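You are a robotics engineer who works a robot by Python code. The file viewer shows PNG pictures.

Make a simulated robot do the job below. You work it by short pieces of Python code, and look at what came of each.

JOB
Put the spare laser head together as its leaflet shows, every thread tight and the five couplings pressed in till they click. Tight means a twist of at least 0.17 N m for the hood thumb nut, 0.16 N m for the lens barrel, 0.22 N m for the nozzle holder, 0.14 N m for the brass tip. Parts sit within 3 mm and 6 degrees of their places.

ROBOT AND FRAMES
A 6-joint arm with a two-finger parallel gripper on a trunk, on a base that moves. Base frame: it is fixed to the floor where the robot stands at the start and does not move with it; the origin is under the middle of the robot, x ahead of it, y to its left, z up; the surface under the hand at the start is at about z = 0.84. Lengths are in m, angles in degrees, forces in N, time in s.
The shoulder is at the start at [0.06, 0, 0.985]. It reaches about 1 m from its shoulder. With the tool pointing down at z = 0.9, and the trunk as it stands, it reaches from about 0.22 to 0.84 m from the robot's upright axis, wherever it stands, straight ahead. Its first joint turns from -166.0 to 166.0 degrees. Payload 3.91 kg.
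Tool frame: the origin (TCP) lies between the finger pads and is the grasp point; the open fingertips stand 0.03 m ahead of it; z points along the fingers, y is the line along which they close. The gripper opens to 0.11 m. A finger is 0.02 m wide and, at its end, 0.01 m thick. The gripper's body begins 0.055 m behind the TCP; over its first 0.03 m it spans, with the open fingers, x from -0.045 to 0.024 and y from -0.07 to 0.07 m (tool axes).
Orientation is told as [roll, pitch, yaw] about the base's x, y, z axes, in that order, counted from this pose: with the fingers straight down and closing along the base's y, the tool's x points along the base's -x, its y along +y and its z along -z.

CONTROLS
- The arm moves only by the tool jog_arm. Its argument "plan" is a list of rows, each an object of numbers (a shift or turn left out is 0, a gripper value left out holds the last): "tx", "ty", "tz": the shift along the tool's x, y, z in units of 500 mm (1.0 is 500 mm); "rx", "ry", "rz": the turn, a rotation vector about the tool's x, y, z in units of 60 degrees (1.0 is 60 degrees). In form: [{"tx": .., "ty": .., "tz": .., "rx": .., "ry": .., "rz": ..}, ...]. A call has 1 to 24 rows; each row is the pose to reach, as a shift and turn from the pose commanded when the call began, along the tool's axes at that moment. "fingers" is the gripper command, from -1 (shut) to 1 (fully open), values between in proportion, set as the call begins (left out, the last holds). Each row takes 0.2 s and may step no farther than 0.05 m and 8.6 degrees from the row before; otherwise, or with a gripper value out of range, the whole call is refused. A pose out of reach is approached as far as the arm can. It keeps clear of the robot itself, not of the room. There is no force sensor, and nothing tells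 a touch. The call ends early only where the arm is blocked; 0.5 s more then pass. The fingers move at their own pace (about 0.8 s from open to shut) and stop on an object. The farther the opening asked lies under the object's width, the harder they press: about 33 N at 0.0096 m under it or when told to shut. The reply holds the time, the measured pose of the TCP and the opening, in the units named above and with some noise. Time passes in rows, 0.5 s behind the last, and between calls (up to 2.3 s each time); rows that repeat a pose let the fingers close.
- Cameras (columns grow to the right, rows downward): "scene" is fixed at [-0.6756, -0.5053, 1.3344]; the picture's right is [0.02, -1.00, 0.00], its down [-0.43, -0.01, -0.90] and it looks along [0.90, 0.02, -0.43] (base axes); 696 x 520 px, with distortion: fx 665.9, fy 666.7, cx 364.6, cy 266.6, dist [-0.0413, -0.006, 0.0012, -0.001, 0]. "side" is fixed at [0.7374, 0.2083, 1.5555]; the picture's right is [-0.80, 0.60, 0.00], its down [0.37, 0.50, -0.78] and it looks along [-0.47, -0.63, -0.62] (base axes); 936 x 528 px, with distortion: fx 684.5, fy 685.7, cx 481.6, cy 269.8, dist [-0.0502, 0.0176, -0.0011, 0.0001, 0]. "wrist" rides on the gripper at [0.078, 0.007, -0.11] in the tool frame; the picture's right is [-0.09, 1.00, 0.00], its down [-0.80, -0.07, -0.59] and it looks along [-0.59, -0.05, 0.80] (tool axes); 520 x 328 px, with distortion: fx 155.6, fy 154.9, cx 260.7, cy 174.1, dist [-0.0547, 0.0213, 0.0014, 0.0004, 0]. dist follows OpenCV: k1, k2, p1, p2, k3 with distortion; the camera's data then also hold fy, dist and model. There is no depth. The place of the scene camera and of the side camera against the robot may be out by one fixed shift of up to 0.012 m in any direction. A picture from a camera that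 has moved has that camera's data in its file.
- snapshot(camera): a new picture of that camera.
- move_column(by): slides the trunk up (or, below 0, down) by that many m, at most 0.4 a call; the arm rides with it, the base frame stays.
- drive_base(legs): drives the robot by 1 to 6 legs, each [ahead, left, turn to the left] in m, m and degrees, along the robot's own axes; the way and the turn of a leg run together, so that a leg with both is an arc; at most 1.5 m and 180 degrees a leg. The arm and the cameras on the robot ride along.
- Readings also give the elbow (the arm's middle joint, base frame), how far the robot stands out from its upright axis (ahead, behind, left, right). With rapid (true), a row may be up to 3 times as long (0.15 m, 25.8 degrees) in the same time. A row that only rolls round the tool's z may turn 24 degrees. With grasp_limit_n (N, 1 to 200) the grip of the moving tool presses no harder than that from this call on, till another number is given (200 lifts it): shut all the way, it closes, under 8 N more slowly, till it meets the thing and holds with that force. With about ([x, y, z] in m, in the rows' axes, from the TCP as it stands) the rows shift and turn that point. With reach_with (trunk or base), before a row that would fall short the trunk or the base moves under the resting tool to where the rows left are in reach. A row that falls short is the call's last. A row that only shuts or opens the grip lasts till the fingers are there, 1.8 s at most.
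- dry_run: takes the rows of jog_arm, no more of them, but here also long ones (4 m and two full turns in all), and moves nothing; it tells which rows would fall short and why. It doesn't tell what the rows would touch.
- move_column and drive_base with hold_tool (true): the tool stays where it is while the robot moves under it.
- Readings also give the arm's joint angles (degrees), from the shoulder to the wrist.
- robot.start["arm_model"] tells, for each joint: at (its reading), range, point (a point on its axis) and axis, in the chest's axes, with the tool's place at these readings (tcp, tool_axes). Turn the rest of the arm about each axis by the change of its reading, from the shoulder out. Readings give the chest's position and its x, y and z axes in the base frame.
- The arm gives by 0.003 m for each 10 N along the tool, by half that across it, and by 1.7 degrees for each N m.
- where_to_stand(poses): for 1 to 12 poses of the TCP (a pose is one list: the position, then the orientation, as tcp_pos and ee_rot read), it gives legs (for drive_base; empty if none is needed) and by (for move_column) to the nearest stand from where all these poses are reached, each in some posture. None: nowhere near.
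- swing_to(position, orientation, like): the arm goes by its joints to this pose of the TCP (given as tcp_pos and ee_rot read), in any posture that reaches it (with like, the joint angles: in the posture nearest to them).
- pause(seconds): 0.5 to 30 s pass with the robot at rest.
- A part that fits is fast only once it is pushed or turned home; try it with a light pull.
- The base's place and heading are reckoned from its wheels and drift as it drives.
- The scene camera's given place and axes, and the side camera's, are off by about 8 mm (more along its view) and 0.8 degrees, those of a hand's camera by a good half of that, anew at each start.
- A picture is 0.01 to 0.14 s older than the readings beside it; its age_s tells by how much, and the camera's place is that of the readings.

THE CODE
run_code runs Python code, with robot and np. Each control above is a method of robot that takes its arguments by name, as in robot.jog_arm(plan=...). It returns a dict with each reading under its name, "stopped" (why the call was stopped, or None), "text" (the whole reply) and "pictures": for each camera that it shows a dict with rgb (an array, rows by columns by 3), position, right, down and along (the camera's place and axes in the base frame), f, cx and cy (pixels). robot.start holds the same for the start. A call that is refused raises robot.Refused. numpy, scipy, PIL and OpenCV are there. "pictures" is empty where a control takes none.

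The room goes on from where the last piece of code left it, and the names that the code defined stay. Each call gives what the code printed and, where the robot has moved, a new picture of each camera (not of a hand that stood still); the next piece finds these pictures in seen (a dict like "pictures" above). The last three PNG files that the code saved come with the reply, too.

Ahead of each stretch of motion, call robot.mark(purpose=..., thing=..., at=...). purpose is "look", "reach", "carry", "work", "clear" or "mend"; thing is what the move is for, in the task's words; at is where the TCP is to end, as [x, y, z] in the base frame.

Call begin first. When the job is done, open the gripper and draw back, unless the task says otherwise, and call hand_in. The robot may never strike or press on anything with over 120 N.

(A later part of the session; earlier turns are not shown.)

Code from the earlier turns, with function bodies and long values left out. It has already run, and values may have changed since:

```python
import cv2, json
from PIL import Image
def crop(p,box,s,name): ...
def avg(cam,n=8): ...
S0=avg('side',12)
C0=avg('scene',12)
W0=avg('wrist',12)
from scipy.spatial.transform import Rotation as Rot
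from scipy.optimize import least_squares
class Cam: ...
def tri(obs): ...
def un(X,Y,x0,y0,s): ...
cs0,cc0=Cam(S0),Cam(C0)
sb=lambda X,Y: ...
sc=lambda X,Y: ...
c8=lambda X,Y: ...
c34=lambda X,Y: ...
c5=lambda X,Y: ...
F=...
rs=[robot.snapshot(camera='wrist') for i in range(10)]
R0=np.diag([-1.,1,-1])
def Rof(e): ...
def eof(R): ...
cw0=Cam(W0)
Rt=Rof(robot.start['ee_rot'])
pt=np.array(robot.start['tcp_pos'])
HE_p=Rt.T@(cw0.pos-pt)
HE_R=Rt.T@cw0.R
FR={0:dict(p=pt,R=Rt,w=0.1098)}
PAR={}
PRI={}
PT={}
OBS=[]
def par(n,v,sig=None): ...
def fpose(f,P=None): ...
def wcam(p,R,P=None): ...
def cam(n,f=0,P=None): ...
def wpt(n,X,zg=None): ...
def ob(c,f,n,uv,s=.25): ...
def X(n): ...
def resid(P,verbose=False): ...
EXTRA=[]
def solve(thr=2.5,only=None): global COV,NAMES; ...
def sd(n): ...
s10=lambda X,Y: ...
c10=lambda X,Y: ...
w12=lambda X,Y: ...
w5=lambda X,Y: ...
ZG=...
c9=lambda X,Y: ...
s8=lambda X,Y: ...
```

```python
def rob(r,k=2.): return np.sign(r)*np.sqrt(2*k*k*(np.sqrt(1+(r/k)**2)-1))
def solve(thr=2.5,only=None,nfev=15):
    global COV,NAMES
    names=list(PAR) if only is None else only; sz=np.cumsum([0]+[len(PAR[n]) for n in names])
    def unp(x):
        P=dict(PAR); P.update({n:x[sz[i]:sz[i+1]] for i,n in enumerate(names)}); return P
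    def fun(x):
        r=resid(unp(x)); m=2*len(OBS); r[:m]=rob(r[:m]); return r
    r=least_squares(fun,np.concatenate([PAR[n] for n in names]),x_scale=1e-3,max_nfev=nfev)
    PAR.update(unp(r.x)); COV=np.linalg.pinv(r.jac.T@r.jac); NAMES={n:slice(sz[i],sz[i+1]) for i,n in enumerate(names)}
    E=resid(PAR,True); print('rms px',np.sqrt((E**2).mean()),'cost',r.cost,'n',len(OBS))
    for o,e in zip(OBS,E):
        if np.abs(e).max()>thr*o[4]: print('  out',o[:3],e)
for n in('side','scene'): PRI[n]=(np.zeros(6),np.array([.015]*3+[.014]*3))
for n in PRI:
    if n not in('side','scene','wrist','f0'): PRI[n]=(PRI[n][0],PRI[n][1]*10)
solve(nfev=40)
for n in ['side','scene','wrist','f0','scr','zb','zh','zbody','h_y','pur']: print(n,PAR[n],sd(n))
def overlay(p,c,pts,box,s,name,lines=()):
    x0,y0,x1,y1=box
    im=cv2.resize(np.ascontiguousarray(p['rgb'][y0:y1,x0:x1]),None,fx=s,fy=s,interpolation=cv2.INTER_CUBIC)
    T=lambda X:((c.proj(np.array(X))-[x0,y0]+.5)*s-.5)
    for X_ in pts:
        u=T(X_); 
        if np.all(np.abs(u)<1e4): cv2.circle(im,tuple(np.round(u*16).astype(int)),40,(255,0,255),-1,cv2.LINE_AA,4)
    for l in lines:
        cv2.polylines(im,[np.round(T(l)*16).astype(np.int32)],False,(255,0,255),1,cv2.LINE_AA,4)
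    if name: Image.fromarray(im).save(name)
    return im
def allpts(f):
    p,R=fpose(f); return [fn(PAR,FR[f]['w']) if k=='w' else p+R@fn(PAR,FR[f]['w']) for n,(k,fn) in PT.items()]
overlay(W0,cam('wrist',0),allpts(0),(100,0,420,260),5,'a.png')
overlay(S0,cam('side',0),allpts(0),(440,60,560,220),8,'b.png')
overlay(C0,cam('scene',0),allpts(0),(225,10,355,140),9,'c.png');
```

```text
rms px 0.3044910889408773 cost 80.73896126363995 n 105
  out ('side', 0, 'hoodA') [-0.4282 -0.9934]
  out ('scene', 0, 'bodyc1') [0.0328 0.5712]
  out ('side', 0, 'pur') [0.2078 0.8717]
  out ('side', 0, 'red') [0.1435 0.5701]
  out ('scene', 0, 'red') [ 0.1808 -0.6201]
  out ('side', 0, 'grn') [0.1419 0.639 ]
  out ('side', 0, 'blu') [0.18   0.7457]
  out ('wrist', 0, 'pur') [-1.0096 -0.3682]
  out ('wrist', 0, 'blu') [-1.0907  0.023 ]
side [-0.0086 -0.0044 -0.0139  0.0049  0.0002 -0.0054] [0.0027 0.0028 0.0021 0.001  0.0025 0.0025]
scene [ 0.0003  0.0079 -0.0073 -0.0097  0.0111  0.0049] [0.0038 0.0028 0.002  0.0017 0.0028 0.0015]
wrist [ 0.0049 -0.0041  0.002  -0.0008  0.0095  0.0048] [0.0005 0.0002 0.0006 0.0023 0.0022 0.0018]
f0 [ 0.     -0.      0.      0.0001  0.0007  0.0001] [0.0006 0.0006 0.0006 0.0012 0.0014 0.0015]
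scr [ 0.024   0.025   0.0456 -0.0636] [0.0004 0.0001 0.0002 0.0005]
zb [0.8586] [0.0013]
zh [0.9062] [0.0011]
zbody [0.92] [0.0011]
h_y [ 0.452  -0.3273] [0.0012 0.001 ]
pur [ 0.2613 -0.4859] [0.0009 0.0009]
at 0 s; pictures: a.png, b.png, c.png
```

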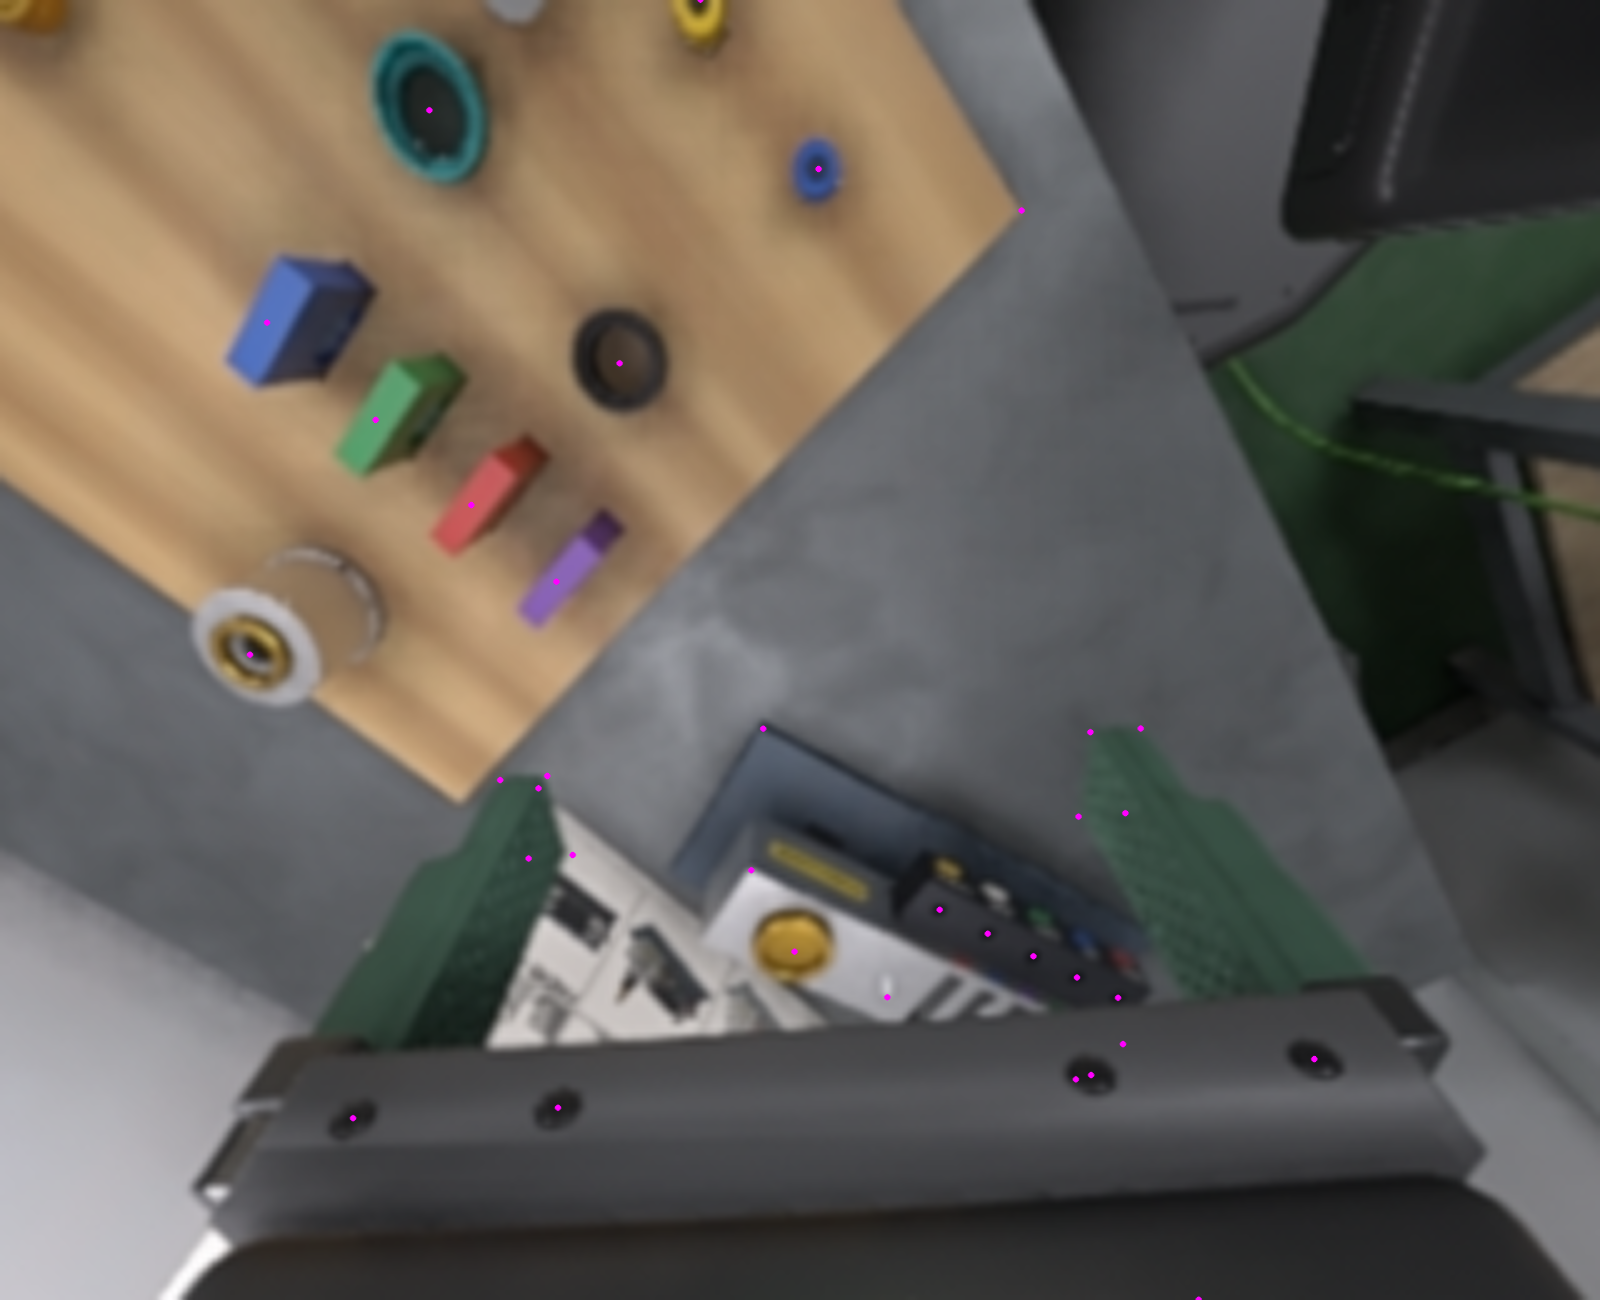

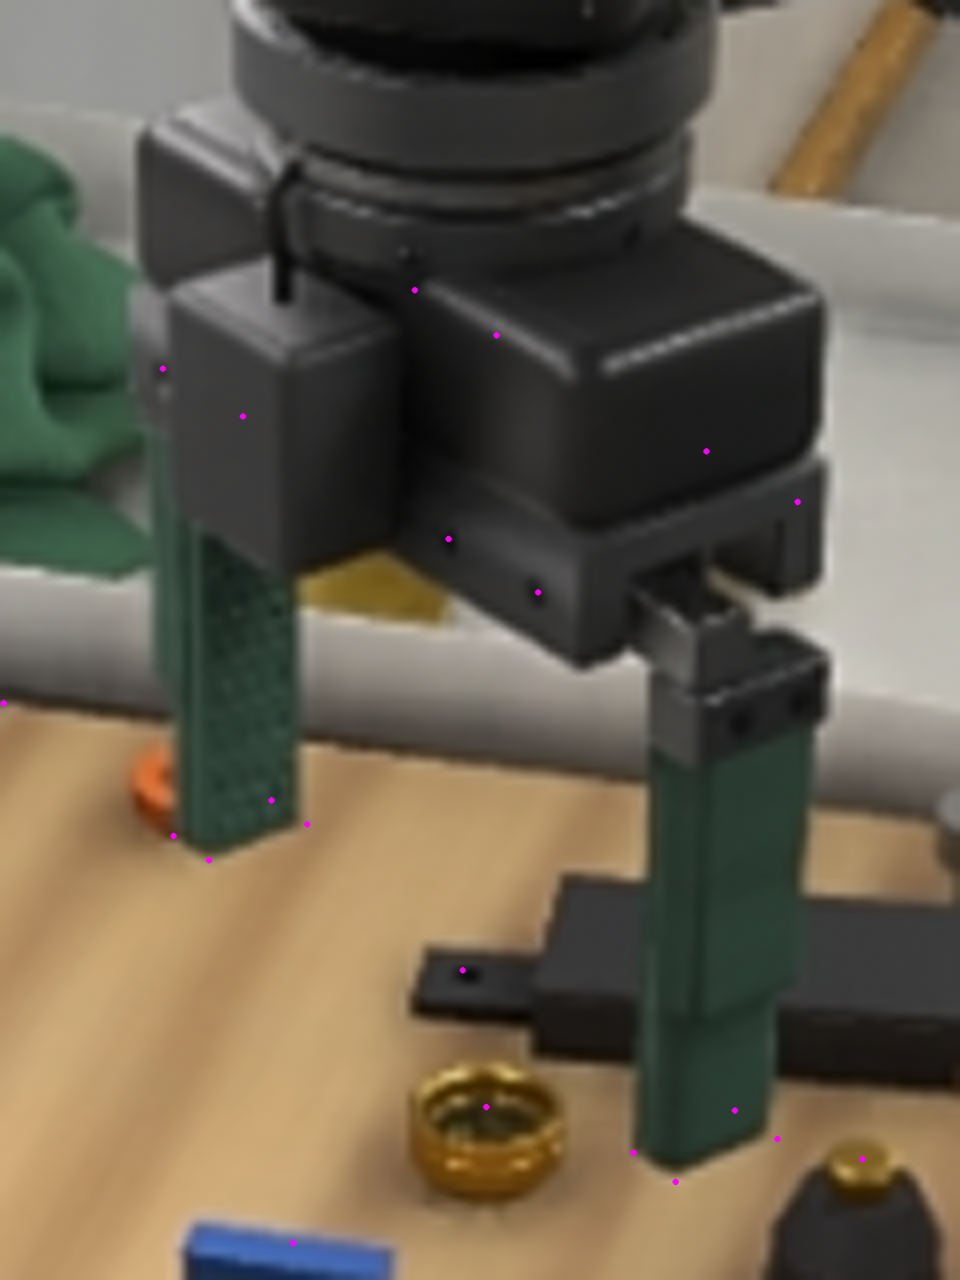

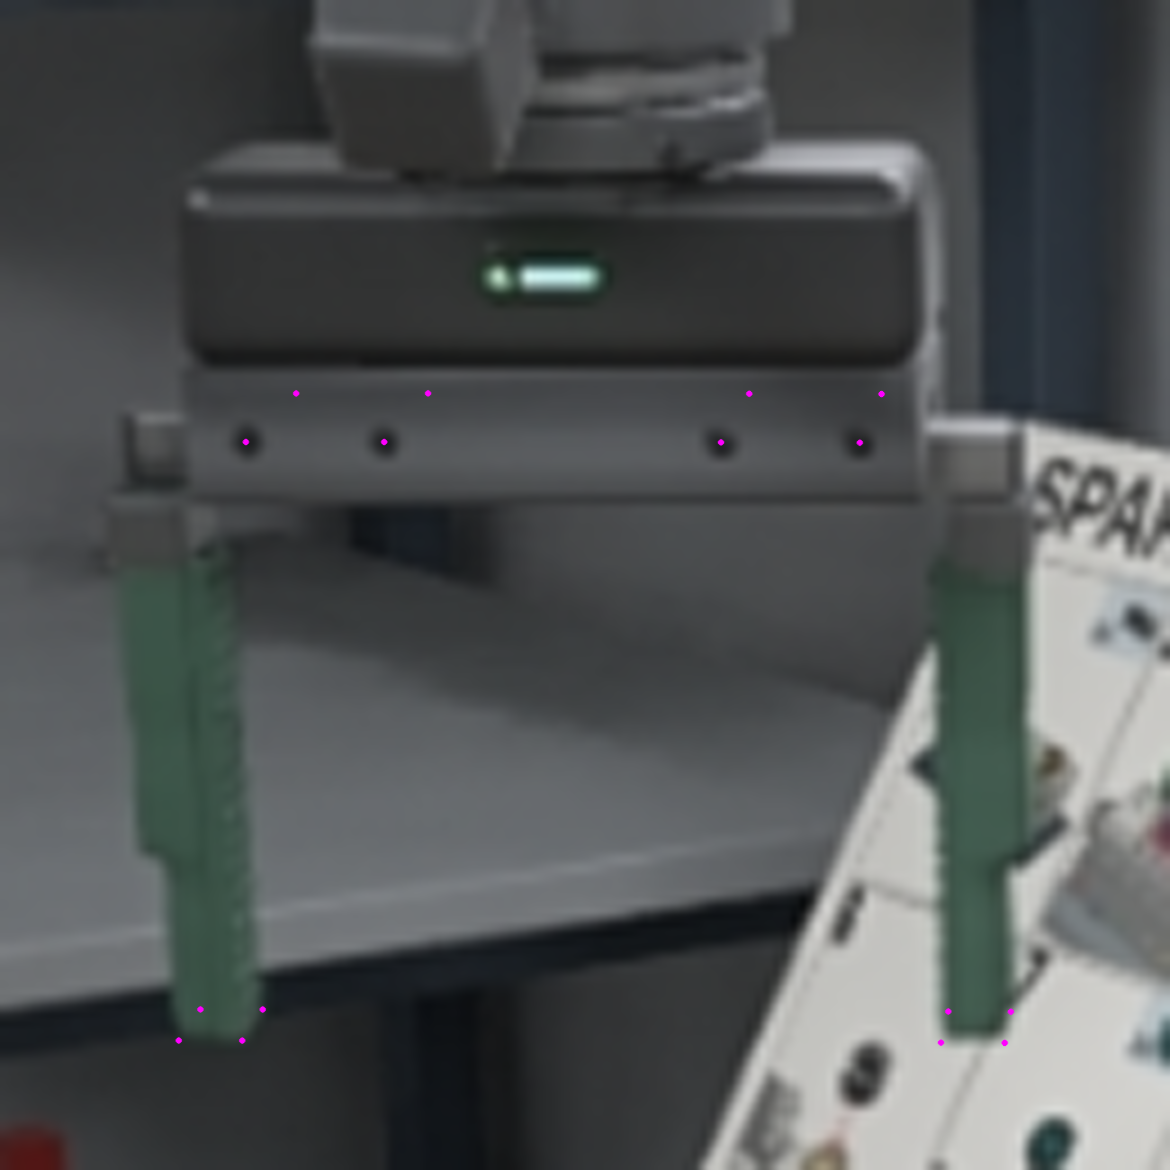

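```python
def ortho(p,c,z,ctr,size,yaw=0,ppm=10,grid=10,name=None,gain=1,marks=(),circles=()):
    # picture right = direction yaw, up = yaw+90; size in mm; grid ticks in mm
    a=np.radians(yaw); ex=np.array([np.cos(a),np.sin(a),0]); ey=np.array([-np.sin(a),np.cos(a),0])
    return plane(p,c,np.r_[ctr[:2],z],ex,ey,size,ppm,grid,name,gain,marks,circles)
def plane(p,c,o,ex,ey,size,ppm=10,grid=10,name=None,gain=1,marks=(),circles=()):
    W,H=int(size[0]*ppm),int(size[1]*ppm)
    u=(np.arange(W)-W//2)/ppm/1000; v=-(np.arange(H)-H//2)/ppm/1000
    Xs=o+u[None,:,None]*ex+v[:,None,None]*ey
    uv=c.proj(Xs).astype(np.float32)
    im=cv2.remap(p['rgb'],uv[...,0],uv[...,1],cv2.INTER_CUBIC)
    if gain!=1: im=(255*(im/255.)**(1/gain)).astype(np.uint8)
    if grid:
        for i in range(-int(size[0]/2/grid),int(size[0]/2/grid)+1):
            for j in range(-int(size[1]/2/grid),int(size[1]/2/grid)+1):
                q=(int(W//2+i*grid*ppm),int(H//2-j*grid*ppm))
                cv2.drawMarker(im,q,(255,0,255) if (i,j)!=(0,0) else (0,255,255),cv2.MARKER_CROSS,7 if (i,j)!=(0,0) else 15,1)
    T=lambda m:np.round(np.stack([W//2+np.array(m)[...,0]*ppm,H//2-np.array(m)[...,1]*ppm],-1)*16).astype(np.int32)
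    for m in marks: cv2.polylines(im,[T(m)],True,(0,255,0),1,cv2.LINE_AA,4)
    for cc in circles:
        t=np.linspace(0,2*np.pi,40); cv2.polylines(im,[T(np.c_[cc[0]+cc[2]*np.cos(t),cc[1]+cc[2]*np.sin(t)])],True,(0,255,0),1,cv2.LINE_AA,4)
    if name: Image.fromarray(im).save(name)
    return im
def save(ims,name,ax=1):
    Image.fromarray(np.concatenate(ims,ax)).save(name)
for n in PT:
    if PT[n][0]=='w': print(n,X(n))
d=X('h_r')-X('h_y'); YB=np.degrees(np.arctan2(d[1],d[0])); print(YB,np.linalg.norm(d))
d=X('cblue')-X('cgreen'); YP=np.degrees(np.arctan2(d[1],d[0])); print(YP,np.linalg.norm(d))
mid=(X('stud1')+X('stud2'))/2
save([ortho(p,cam(n,0),PAR['zbody'][0],mid,(180,70),YB,9) for n,p in(('side',S0),('scene',C0))],'a.png',0)
mc=(X('pur')+X('blu'))/2
save([ortho(p,cam(n,0),PAR['zcart'][0],mc,(170,60),YP,9) for n,p in(('side',S0),('scene',C0),('wrist',W0))],'b.png',0)
```

```text
cblue [ 0.139  -0.3685  0.8829]
cyellow [ 0.0966 -0.4021  0.8829]
cwhite [ 0.0543 -0.4356  0.8829]
cred [ 0.0117 -0.4694  0.8829]
cgreen [-0.031  -0.5031  0.8829]
nut1 [ 0.0862 -0.4567  0.8882]
nut2 [-0.1005 -0.6373  0.8882]
ceramic [-0.1566 -0.566   0.88  ]
tip [-0.0872 -0.5226  0.9036]
holder [ 0.0378 -0.5265  0.8988]
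teal [ 0.1115 -0.4979  0.8738]
black [ 0.1891 -0.4492  0.8788]
gold [ 0.0685 -0.6185  0.8768]
barrel [ 0.2715 -0.612   0.9287]
hoodA [ 0.0245 -0.6836  0.8657]
hoodB [-0.0723 -0.5824  0.8657]
bd1 [ 0.1542 -0.293   0.8586]
bd2 [ 0.031  -0.8703  0.8586]
boss [ 0.4528 -0.4063  0.9307]
stud1 [ 0.4875 -0.3591  0.9344]
stud2 [ 0.5695 -0.2472  0.9344]
h_y [ 0.452  -0.3273  0.9062]
h_w [ 0.4719 -0.3002  0.9062]
h_g [ 0.4917 -0.2731  0.9062]
h_b [ 0.5114 -0.2458  0.9062]
h_r [ 0.5312 -0.2186  0.9062]
bodyc1 [ 0.406  -0.4235  0.92  ]
pur [ 0.2613 -0.4859  0.9079]
red [ 0.2291 -0.5111  0.9079]
grn [ 0.1968 -0.5367  0.9079]
blu [ 0.1643 -0.5623  0.9079]
bodyc3 [ 0.5575 -0.216   0.92  ]
plate1 [ 0.3614 -0.4145  0.8536]
lBR [ 0.3901 -0.5478  0.8461]
53.901171555713404 0.1344962165164751
38.37217926293741 0.21684096527737678
at 0 s; pictures: a.png, b.png
```

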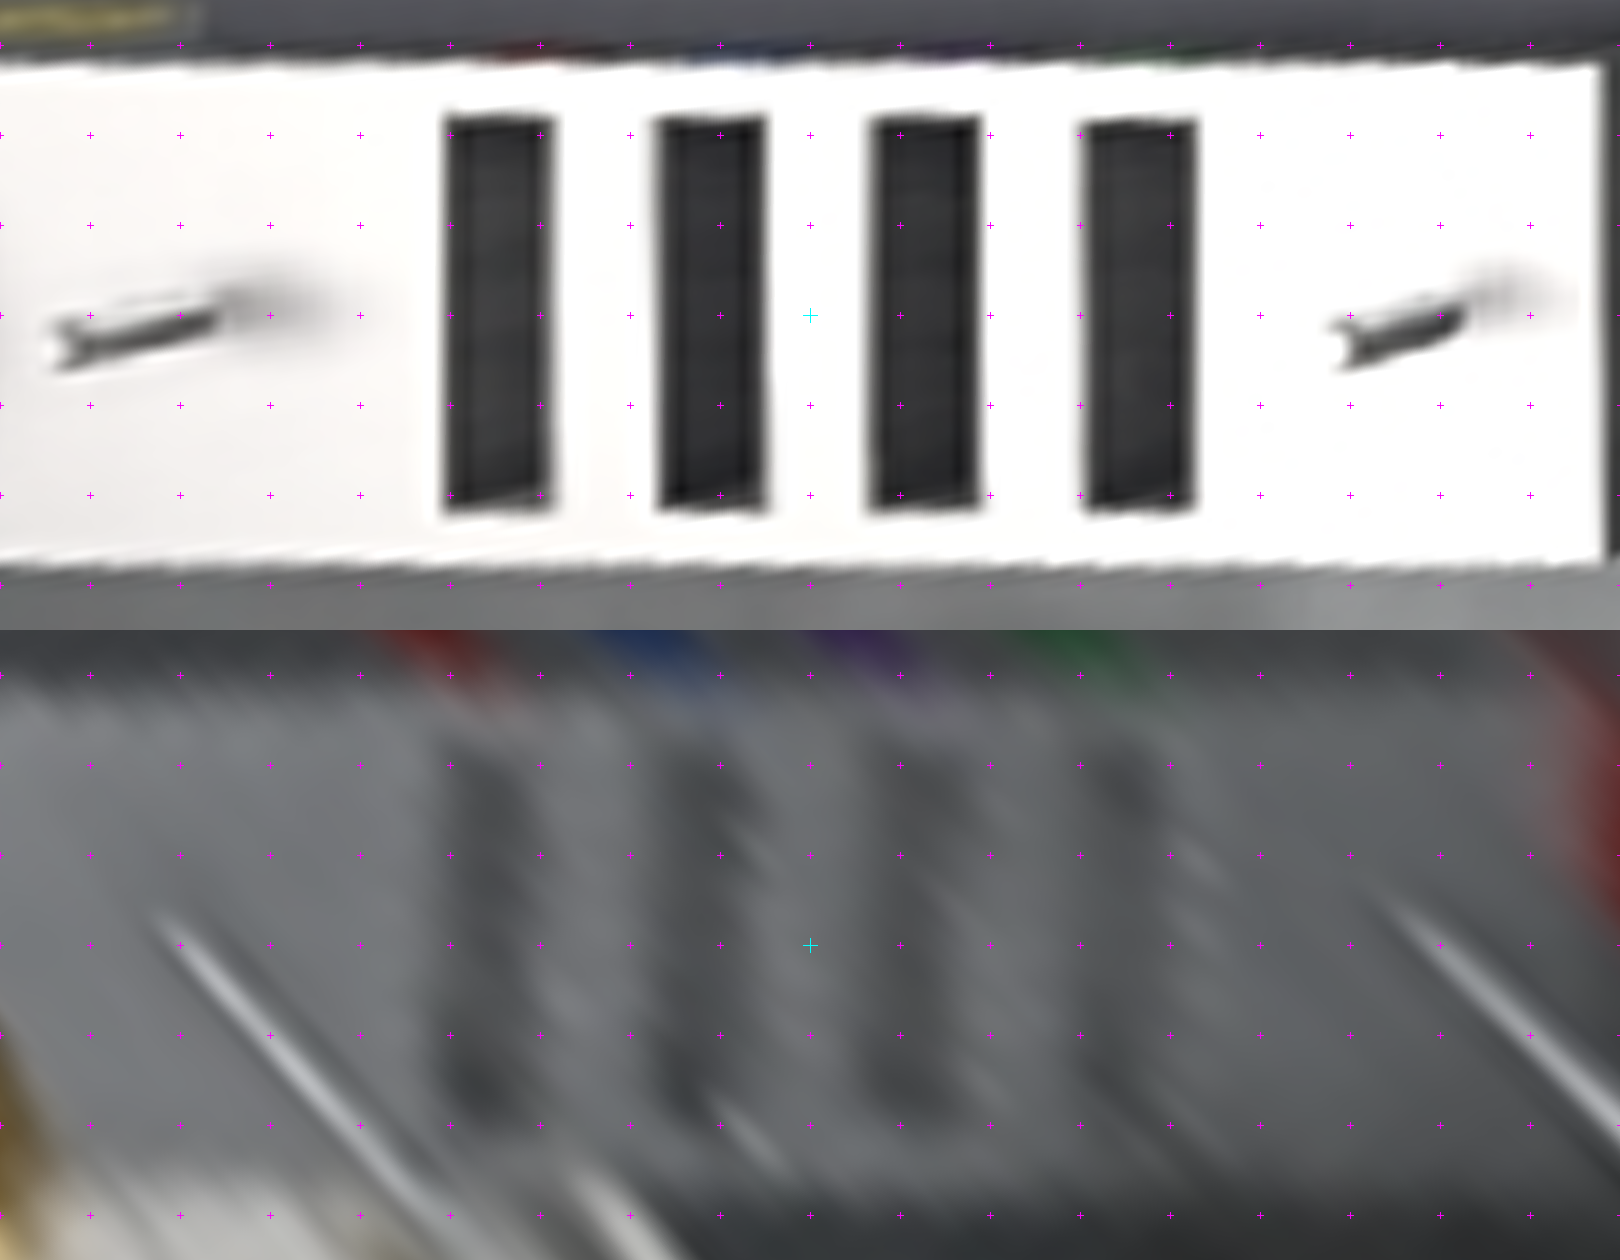

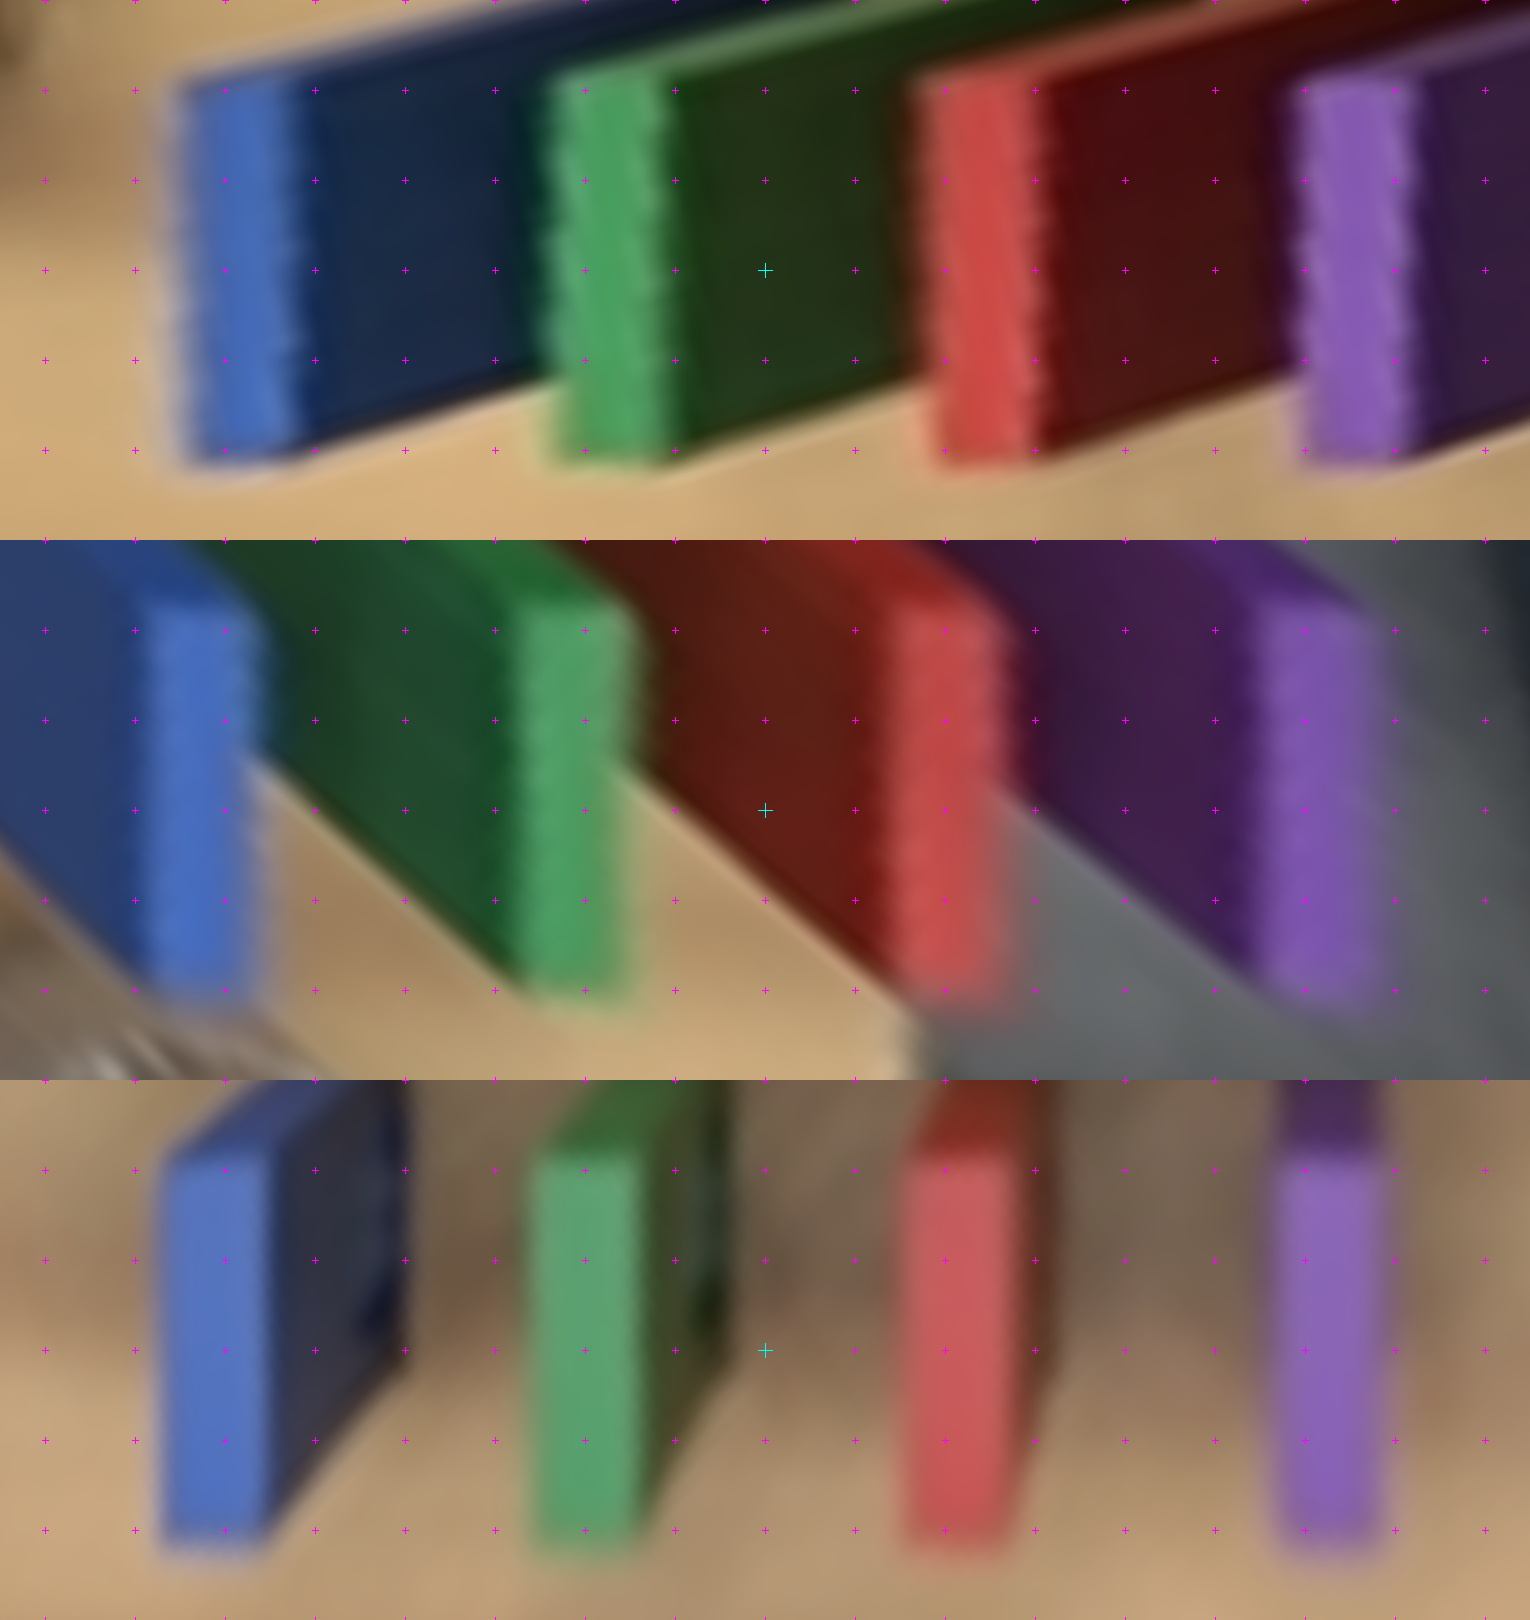

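```python
from scipy.spatial.transform import Slerp
CMD=dict(p=np.array(robot.start['tcp_pos'],float),R=R0.copy())
LOG=[]
def Ry(yaw): return Rof([0,0,yaw])
def row(p,R):
    t=CMD['R'].T@(np.array(p)-CMD['p'])/.5; r=Rot.from_matrix(CMD['R'].T@R).as_rotvec(degrees=True)/60
    return dict(tx=float(t[0]),ty=float(t[1]),tz=float(t[2]),rx=float(r[0]),ry=float(r[1]),rz=float(r[2]))
def fing(w): return float(np.clip(w/.11*2-1,-1,1))
def dry(p,yaw): return robot.dry_run(plan=[row(p,Ry(yaw))])['text']
org=cam('scene').onz(c34(1310,472),0.872); print(org)
for n,p,y in [('red',X('red')+[0,0,.02],38),('orange',np.r_[org[:2],.892],0),('cer',np.r_[X('ceramic')[:2],.895],0),('stud2',X('stud2')+[0,0,.03],54),('boss',X('boss')+[0,0,.2],54)]:
    print(n,dry(p,y))
```

```text
[ 0.0233 -0.7903  0.872 ]
red every row is in reach
orange would fall short: row 1 (row 1: joint 3 at its end (1 is at the shoulder); short by 0.01 m and 0.0 degrees; the last pose is in reach with the trunk moved by 0.05 m; with reach_with the robot looks for a place from which the rows are in reach)
cer every row is in reach
stud2 every row is in reach
boss every row is in reach
at 0 s; pictures: scene, wrist, side
```

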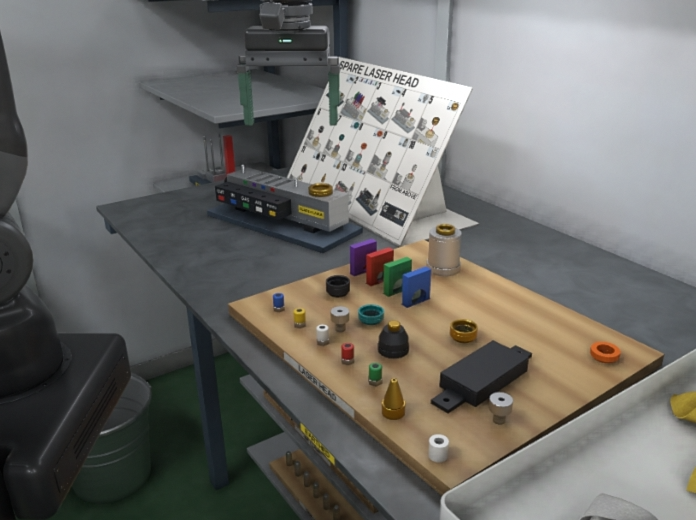

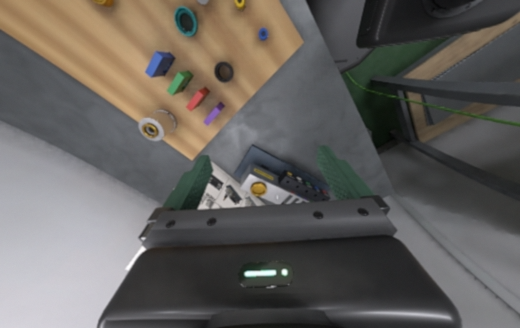

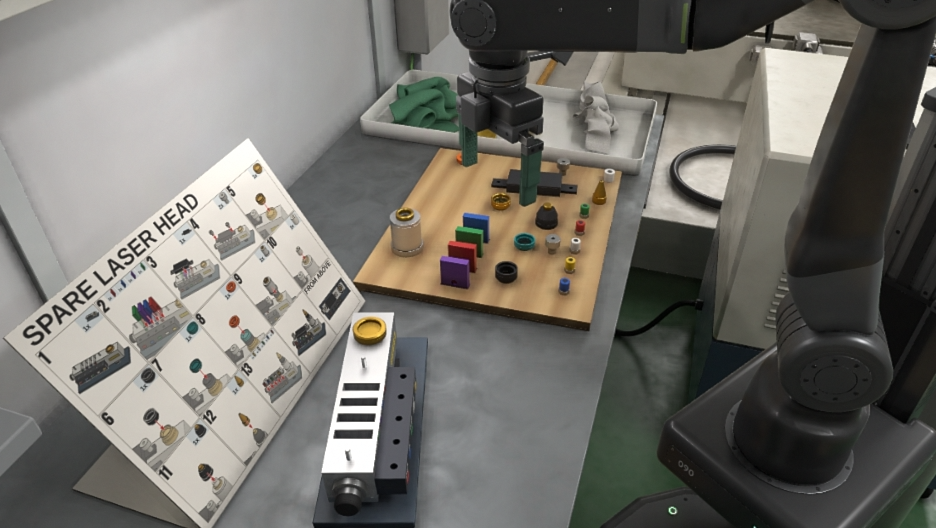

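```python
def asR(o): return Ry(o) if np.isscalar(o) else o
def send(poses,w=None,**kw):
    plan=[row(p,R) for p,R in poses]
    if w is not None: kw['fingers']=fing(w)
    r=robot.jog_arm(plan=plan,**kw)
    CMD['p'],CMD['R']=np.array(poses[-1][0],float),poses[-1][1]
    rec(r); return r
def rec(r):
    global LAST
    LAST=r; p=np.array(r['tcp_pos']); 
    LOG.append(dict(cp=CMD['p'].copy(),cR=CMD['R'].copy(),r={k:v for k,v in r.items() if k!='pictures'}))
    e=Rot.from_matrix(Rof(r['ee_rot'])@CMD['R'].T).as_rotvec(degrees=True)
    print('t%.1f'%r['clock'],'tcp',p,'rot',r['ee_rot'],'err mm',np.round((p-CMD['p'])*1e3,1),'deg',np.round(e,2),'w',r['gripper_width'],'j7',r['joint angles'][6],'chest z',r['chest position'][2],'STOPPED: '+str(r['stopped']) if r['stopped'] else '')
def path(wps,v=.04,wr=7.5,blend=.04,nmin=2,hold=0):
    P=[CMD['p']]+[np.array(w[0],float) for w in wps]; Rs=[CMD['R']]+[asR(w[1]) for w in wps]
    n=len(wps); sl=[Slerp([0,1],Rot.from_matrix([Rs[i],Rs[i+1]])) for i in range(n)]
    Ls=[np.linalg.norm(P[i+1]-P[i]) for i in range(n)]
    pts=[];ts=[]
    lin=lambda t:(lambda i:P[i]+(P[i+1]-P[i])*(t-i))(min(int(t),n-1))
    for t in np.linspace(0,n,200*n+1):
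        x=lin(t); k=int(round(t))
        if 0<k<n and min(Ls[k-1],Ls[k])>1e-6:
            b=min(blend,Ls[k-1]*.45,Ls[k]*.45); ta,tb=k-b/Ls[k-1],k+b/Ls[k]
            if ta<t<tb:
                s=.5*(t-ta)/(k-ta) if t<k else .5+.5*(t-k)/(tb-k)
                x=(1-s)**2*lin(ta)+2*s*(1-s)*P[k]+s*s*lin(tb)
        pts.append(x);ts.append(t)
    pts=np.array(pts);ts=np.array(ts)
    ang=np.array([np.degrees(Rot.from_matrix(Rs[i].T@Rs[i+1]).magnitude()) for i in range(n)])
    ds=np.maximum(np.linalg.norm(np.diff(pts,axis=0),axis=1)/v,ang[np.minimum(ts[:-1].astype(int),n-1)]/200/wr)+1e-9
    S=np.r_[0,np.cumsum(ds)]
    N=max(nmin,int(np.ceil(S[-1]))+2 if S[-1]>2 else int(np.ceil(S[-1]*1.3)))
    wt=np.ones(N)
    if N>=5: wt[0]=.45;wt[-1]=.2;wt[-2]=.6;wt[1]=.85
    elif N>=3: wt[-1]=.5
    out=[]
    for s in np.cumsum(wt)/wt.sum()*S[-1]:
        t=np.interp(s,S,ts); i=min(int(t),n-1)
        out.append((np.array([np.interp(s,S,pts[:,k]) for k in range(3)]),sl[i](min(1,t-i)).as_matrix()))
    out[-1]=(P[-1],Rs[-1])
    return out+[out[-1]]*hold
def go(wps,w=None,v=.045,wr=8,blend=.04,nmin=2,hold=0,**kw):
    ps=path(wps,v,wr,blend,nmin,hold)
    while ps:
        r=send(ps[:24],w,**kw); ps=ps[24:]
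        if r['stopped']: break
    return r
IM={}
def frame(n=4):
    f=max(FR)+1; r=LAST
    IM[f]={c:avg(c,n) for c in('wrist','side','scene')}
    for c in IM[f]: IM[f][c].pop('all')
    cw=Cam(IM[f]['wrist']); R=cw.R@HE_R.T; p=cw.pos-R@HE_p
    FR[f]=dict(p=p,R=R,w=r['gripper_width'],cp=CMD['p'].copy(),cR=CMD['R'].copy(),rp=np.array(r['tcp_pos']),rR=Rof(r['ee_rot']))
    print('frame',f,'cam-derived',p,eof(R))
    return f
IM[0]=dict(wrist=W0,side=S0,scene=C0)
tgt=np.r_[X('red')[:2],.9065+.03+.015]
robot.mark(purpose='reach',thing='red cartridge',at=list(map(float,tgt-[0,0,.025])))
r=go([(tgt+[0,0,.05],YP),(tgt,YP)],w=.062)
print(r['text']); print({k:(v['position'],v['age_s']) for k,v in r['pictures'].items()})
f=frame()
```

```text
t2.6 tcp [ 0.2289 -0.5097  0.9526] rot [0.2, 0.0, 38.4] err mm [-0.2  1.4  1.1] deg [0.16 0.12 0.03] w 0.0618 j7 -103.0 chest z 0.9857 
clock: 2.6
tcp_pos: [0.2289, -0.5097, 0.9526]
ee_rot: [0.2, 0.0, 38.4]
gripper_width: 0.0618
joint angles: [64.6, 38.1, 0.0, 76.6, 0.0, 65.4, -103.0]
elbow: [0.1527, -0.2042, 1.3551]
joints allow a turn about the tool's z of: [270.0, -70.0]
trunk travel left (down, up): [-0.4, 0.14]
robot x, y, heading: [-0.0038, 0.0045, 0.1]
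stands out: [0.34, 0.28, 0.28, 0.576]
chest position: [-0.0001, -0.0027, 0.9857]
chest axes: [[1.0, 0.0, -0.0002], [0.0, 1.0, 0.0017], [0.0002, -0.0017, 1.0]]
{}
frame 1 cam-derived [ 0.2301 -0.5095  0.9529] [ 0.2702 -0.019  38.4119]
at 3 s; pictures: scene, wrist, side
```

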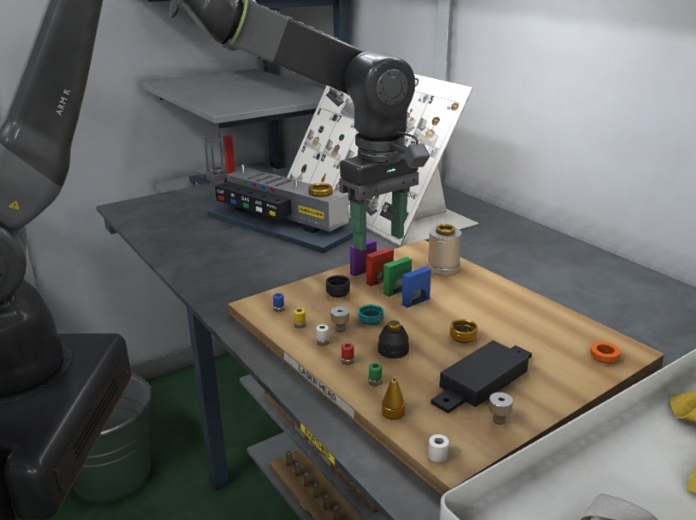

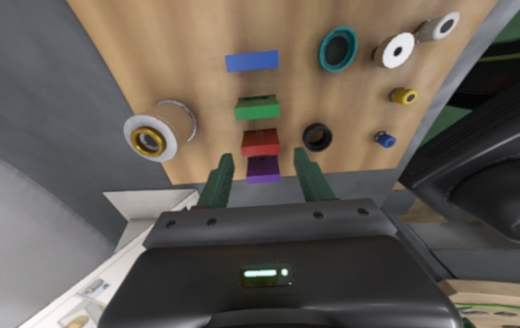

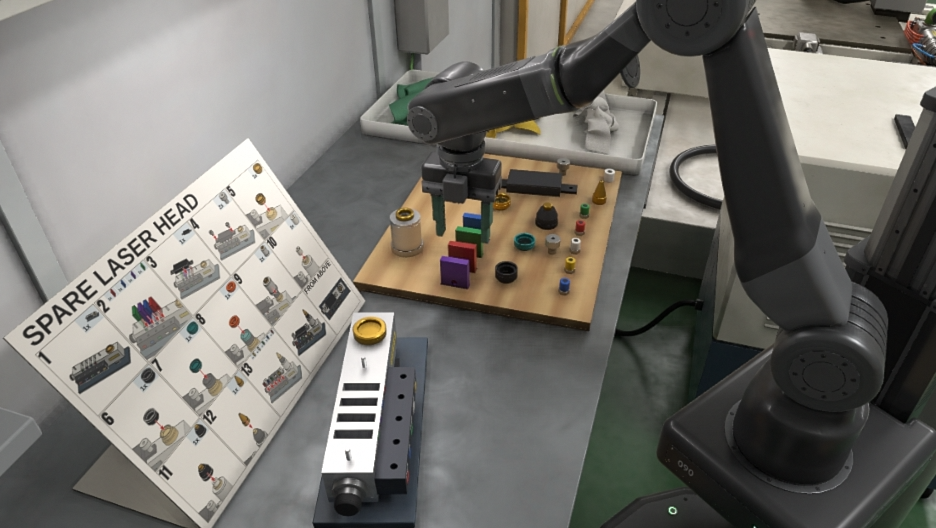

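```python
from scipy.ndimage import map_coordinates, gaussian_filter1d
par('tool',np.zeros(6),np.array([.001]*3+[.003]*3))
def fpose(f,P=None):
    P=PAR if P is None else P
    x=P.get('f%s'%f,np.zeros(6)); t=P['tool']; F_=FR[f]
    return F_['p']+F_['R']@t[:3]+x[:3],cv2.Rodrigues(x[3:])[0]@F_['R']@cv2.Rodrigues(t[3:])[0]
FR[0]['rp']=FR[0]['p'].copy(); FR[0]['rR']=FR[0]['R'].copy()
def samp(im,uv):
    return np.stack([map_coordinates(im[...,k].astype(float),[uv[...,1],uv[...,0]],order=3,mode='nearest') for k in range(3)],-1)
def findedge(im,uv,nrm,rng=2.,tl=1.):
    # uv Nx2, nrm Nx2 -> offsets, strength
    lo=np.maximum(np.floor(uv.min(0)-rng-8).astype(int),0); hi=np.ceil(uv.max(0)+rng+9).astype(int)
    sub=im[lo[1]:hi[1],lo[0]:hi[0]]
    if min(sub.shape[:2])<4: return np.zeros(len(uv)),np.zeros(len(uv))
    s=np.arange(-rng-1,rng+1.01,.1); tg=np.c_[-nrm[:,1],nrm[:,0]]; ts=np.linspace(-tl,tl,5)
    g=uv[:,None,None,:]-lo+s[None,:,None,None]*nrm[:,None,None,:]+ts[None,None,:,None]*tg[:,None,None,:]
    pr=samp(sub,g).mean(2); d=np.linalg.norm(gaussian_filter1d(pr,3,axis=1,order=1),axis=2)*10
    off=[];st=[]
    for k in range(len(uv)):
        x=d[k]; pk=[i for i in range(10,len(s)-10) if x[i]>=x[i-1] and x[i]>x[i+1]]
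        if not pk: off.append(0);st.append(0);continue
        i=max(pk,key=lambda i:x[i]*np.exp(-.5*(s[i]/rng)**2))
        off.append(s[i]+.1*.5*(x[i-1]-x[i+1])/(x[i-1]-2*x[i]+x[i+1])); st.append(x[i])
    return np.array(off),np.array(st)
EOBS={}
def edge(key,c,f,fn,sig=.2,rng=2.,mins=5,tl=1.,eps=1e-3):
    # fn(P,d)-> Nx3 world points, d: small shift along the edge
    cm=cam(c,f); uv=cm.proj(fn(PAR,0)); t=cm.proj(fn(PAR,eps))-uv; t/=np.linalg.norm(t,axis=1)[:,None]; n=np.c_[-t[:,1],t[:,0]]
    im=IM[f][c]['rgb']; off,st=findedge(im,uv,n,rng,tl)
    ok=(st>mins)&(uv[:,0]>3)&(uv[:,1]>3)&(uv[:,0]<im.shape[1]-4)&(uv[:,1]<im.shape[0]-4)
    EOBS[(key,c,f)]=dict(fn=fn,uv=uv+off[:,None]*n,n=n,wt=ok/sig,args=(sig,rng,mins,tl,eps))
def redo(keys=None,rng=None):
    for k,e in list(EOBS.items()):
        if keys is None or keys(k):
            a=list(e['args']); 
            if rng: a[1]=rng
            edge(*k,e['fn'],*a)
def eres(P,keys=None):
    cams={};out={}
    for k in (EOBS if keys is None else keys):
        e=EOBS[k]; ck=(k[1],k[2] if k[1]=='wrist' else 0)
        if ck not in cams: cams[ck]=cam(*ck,P)
        out[k]=((cams[ck].proj(e['fn'](P,0))-e['uv'])*e['n']).sum(1)
    return out
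def readres(P):
    o=[]
    for f in FR:
        if 'f%d'%f in PAR:
            p,R=fpose(f,P); o+=list((p-FR[f]['rp'])/.0005)+list(cv2.Rodrigues(R@FR[f]['rR'].T)[0].ravel()/.0012)
    return np.array(o)
EXTRA[:]=[lambda P:np.concatenate([np.zeros(0)]+[rob(v*EOBS[k]['wt']) for k,v in eres(P).items()]),readres]
def ereport(keys=None,thr=0):
    for k,v in eres(PAR,keys).items():
        ok=EOBS[k]['wt']>0
        if ok.any() and np.sqrt((v[ok]**2).mean())>thr: print('  ',k,ok.sum(),'mean %.2f rms %.2f'%(v[ok].mean(),np.sqrt((v[ok]**2).mean())))
def seg(A,B,n=4,m=.15):
    ts=np.linspace(m,1-m,n) if n>1 else np.array([.5])
    def fn(P,d):
        a,b=A(P),B(P); return a+(ts[:,None]+d)*(b-a)
    return fn
def loc(o,yaw,u,v,z): 
    c,s=np.cos(yaw),np.sin(yaw); return np.array([o[0]+u*c-v*s,o[1]+u*s+v*c,z])
def blob(im,uv,rad=3.,sgn=-1):
    uv=np.array(uv,float); g=im.astype(float).mean(2)
    for it in range(6):
        x0,y0=np.round(uv).astype(int); k=int(rad+3); Y,X_=np.mgrid[y0-k:y0+k+1,x0-k:x0+k+1]; v=g[Y,X_]; d=np.hypot(X_-uv[0],Y-uv[1])
        ring=(d>rad-.3)&(d<rad+1.2); A=np.c_[np.ones(ring.sum()),X_[ring]-x0,Y[ring]-y0]; co=np.linalg.lstsq(A,v[ring],rcond=None)[0]
        w=sgn*(v-(co[0]+co[1]*(X_-x0)+co[2]*(Y-y0)))*np.clip(rad+.5-d,0,1); w=np.maximum(w-.2*w.max(),0)
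        uv=np.array([(w*X_).sum(),(w*Y).sum()])/w.sum()
    return uv
def PW(n,f,P=None):
    P=PAR if P is None else P
    k,fn=PT[n]; x=fn(P,FR[f]['w'])
    if k=='t': p,R=fpose(f,P); x=p+R@x
    return x
def autob(c,f,n,rad,s=.2,sgn=-1):
    u0=cam(c,f).proj(PW(n,f)); u=blob(IM[f][c]['rgb'],u0,rad,sgn); OBS[:]=[o for o in OBS if o[:3]!=(c,f,n)]; ob(c,f,n,u,s); return np.round(u-u0,2)
def addf(f): par('f%d'%f,np.zeros(6),np.array([.0003]*3+[.0008]*3))
addf(0);addf(1)
OBS[:]=[o for o in OBS if o[2] not in('pur','red','grn','blu')]
PAR['zcart'][0]=.9065
par('cart',[np.radians(YP),.012,.044],1)
def cc(n,a,b): return lambda P:loc(P[n],P['cart'][0],a*P['cart'][1]/2,b*P['cart'][2]/2,P['zcart'][0])
def cartedges(n,c,f,sig=.2,rng=2):
    for i,(a,b,m) in enumerate([((-1,-1),(-1,1),4),((1,-1),(1,1),4),((-1,-1),(1,-1),1),((-1,1),(1,1),1)]):
        edge((n,i),c,f,seg(cc(n,*a),cc(n,*b),m),sig,rng)
for n in('pur','red','grn','blu'):
    for c,f in(('side',0),('scene',0),('wrist',0),('wrist',1)): cartedges(n,c,f,.3)
def show(c,f,box,s,name=None):
    im=overlay(IM[f][c],cam(c,f),[PW(n,f) for n in PT if not n.startswith('tip-') or 1],box,s,None)
    for k,e in EOBS.items():
        if k[1:]==(c,f):
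            for u,w_,m in zip(e['uv'],e['wt'],cam(c,f).proj(e['fn'](PAR,0))):
                if w_>0: cv2.circle(im,tuple(np.round(((u-box[:2]+.5)*s-.5)*16).astype(int)),30,(0,255,0),-1,cv2.LINE_AA,4)
                cv2.circle(im,tuple(np.round(((m-box[:2]+.5)*s-.5)*16).astype(int)),20,(255,255,0),-1,cv2.LINE_AA,4)
    if name: Image.fromarray(im).save(name)
    return im
show('wrist',1,(110,0,480,240),4.5,'a.png')
show('side',1,(410,130,520,250),8,'b.png')
show('scene',1,(330,140,440,260),8,'c.png');
```

```text
at 3 s; pictures: a.png, b.png, c.png
```

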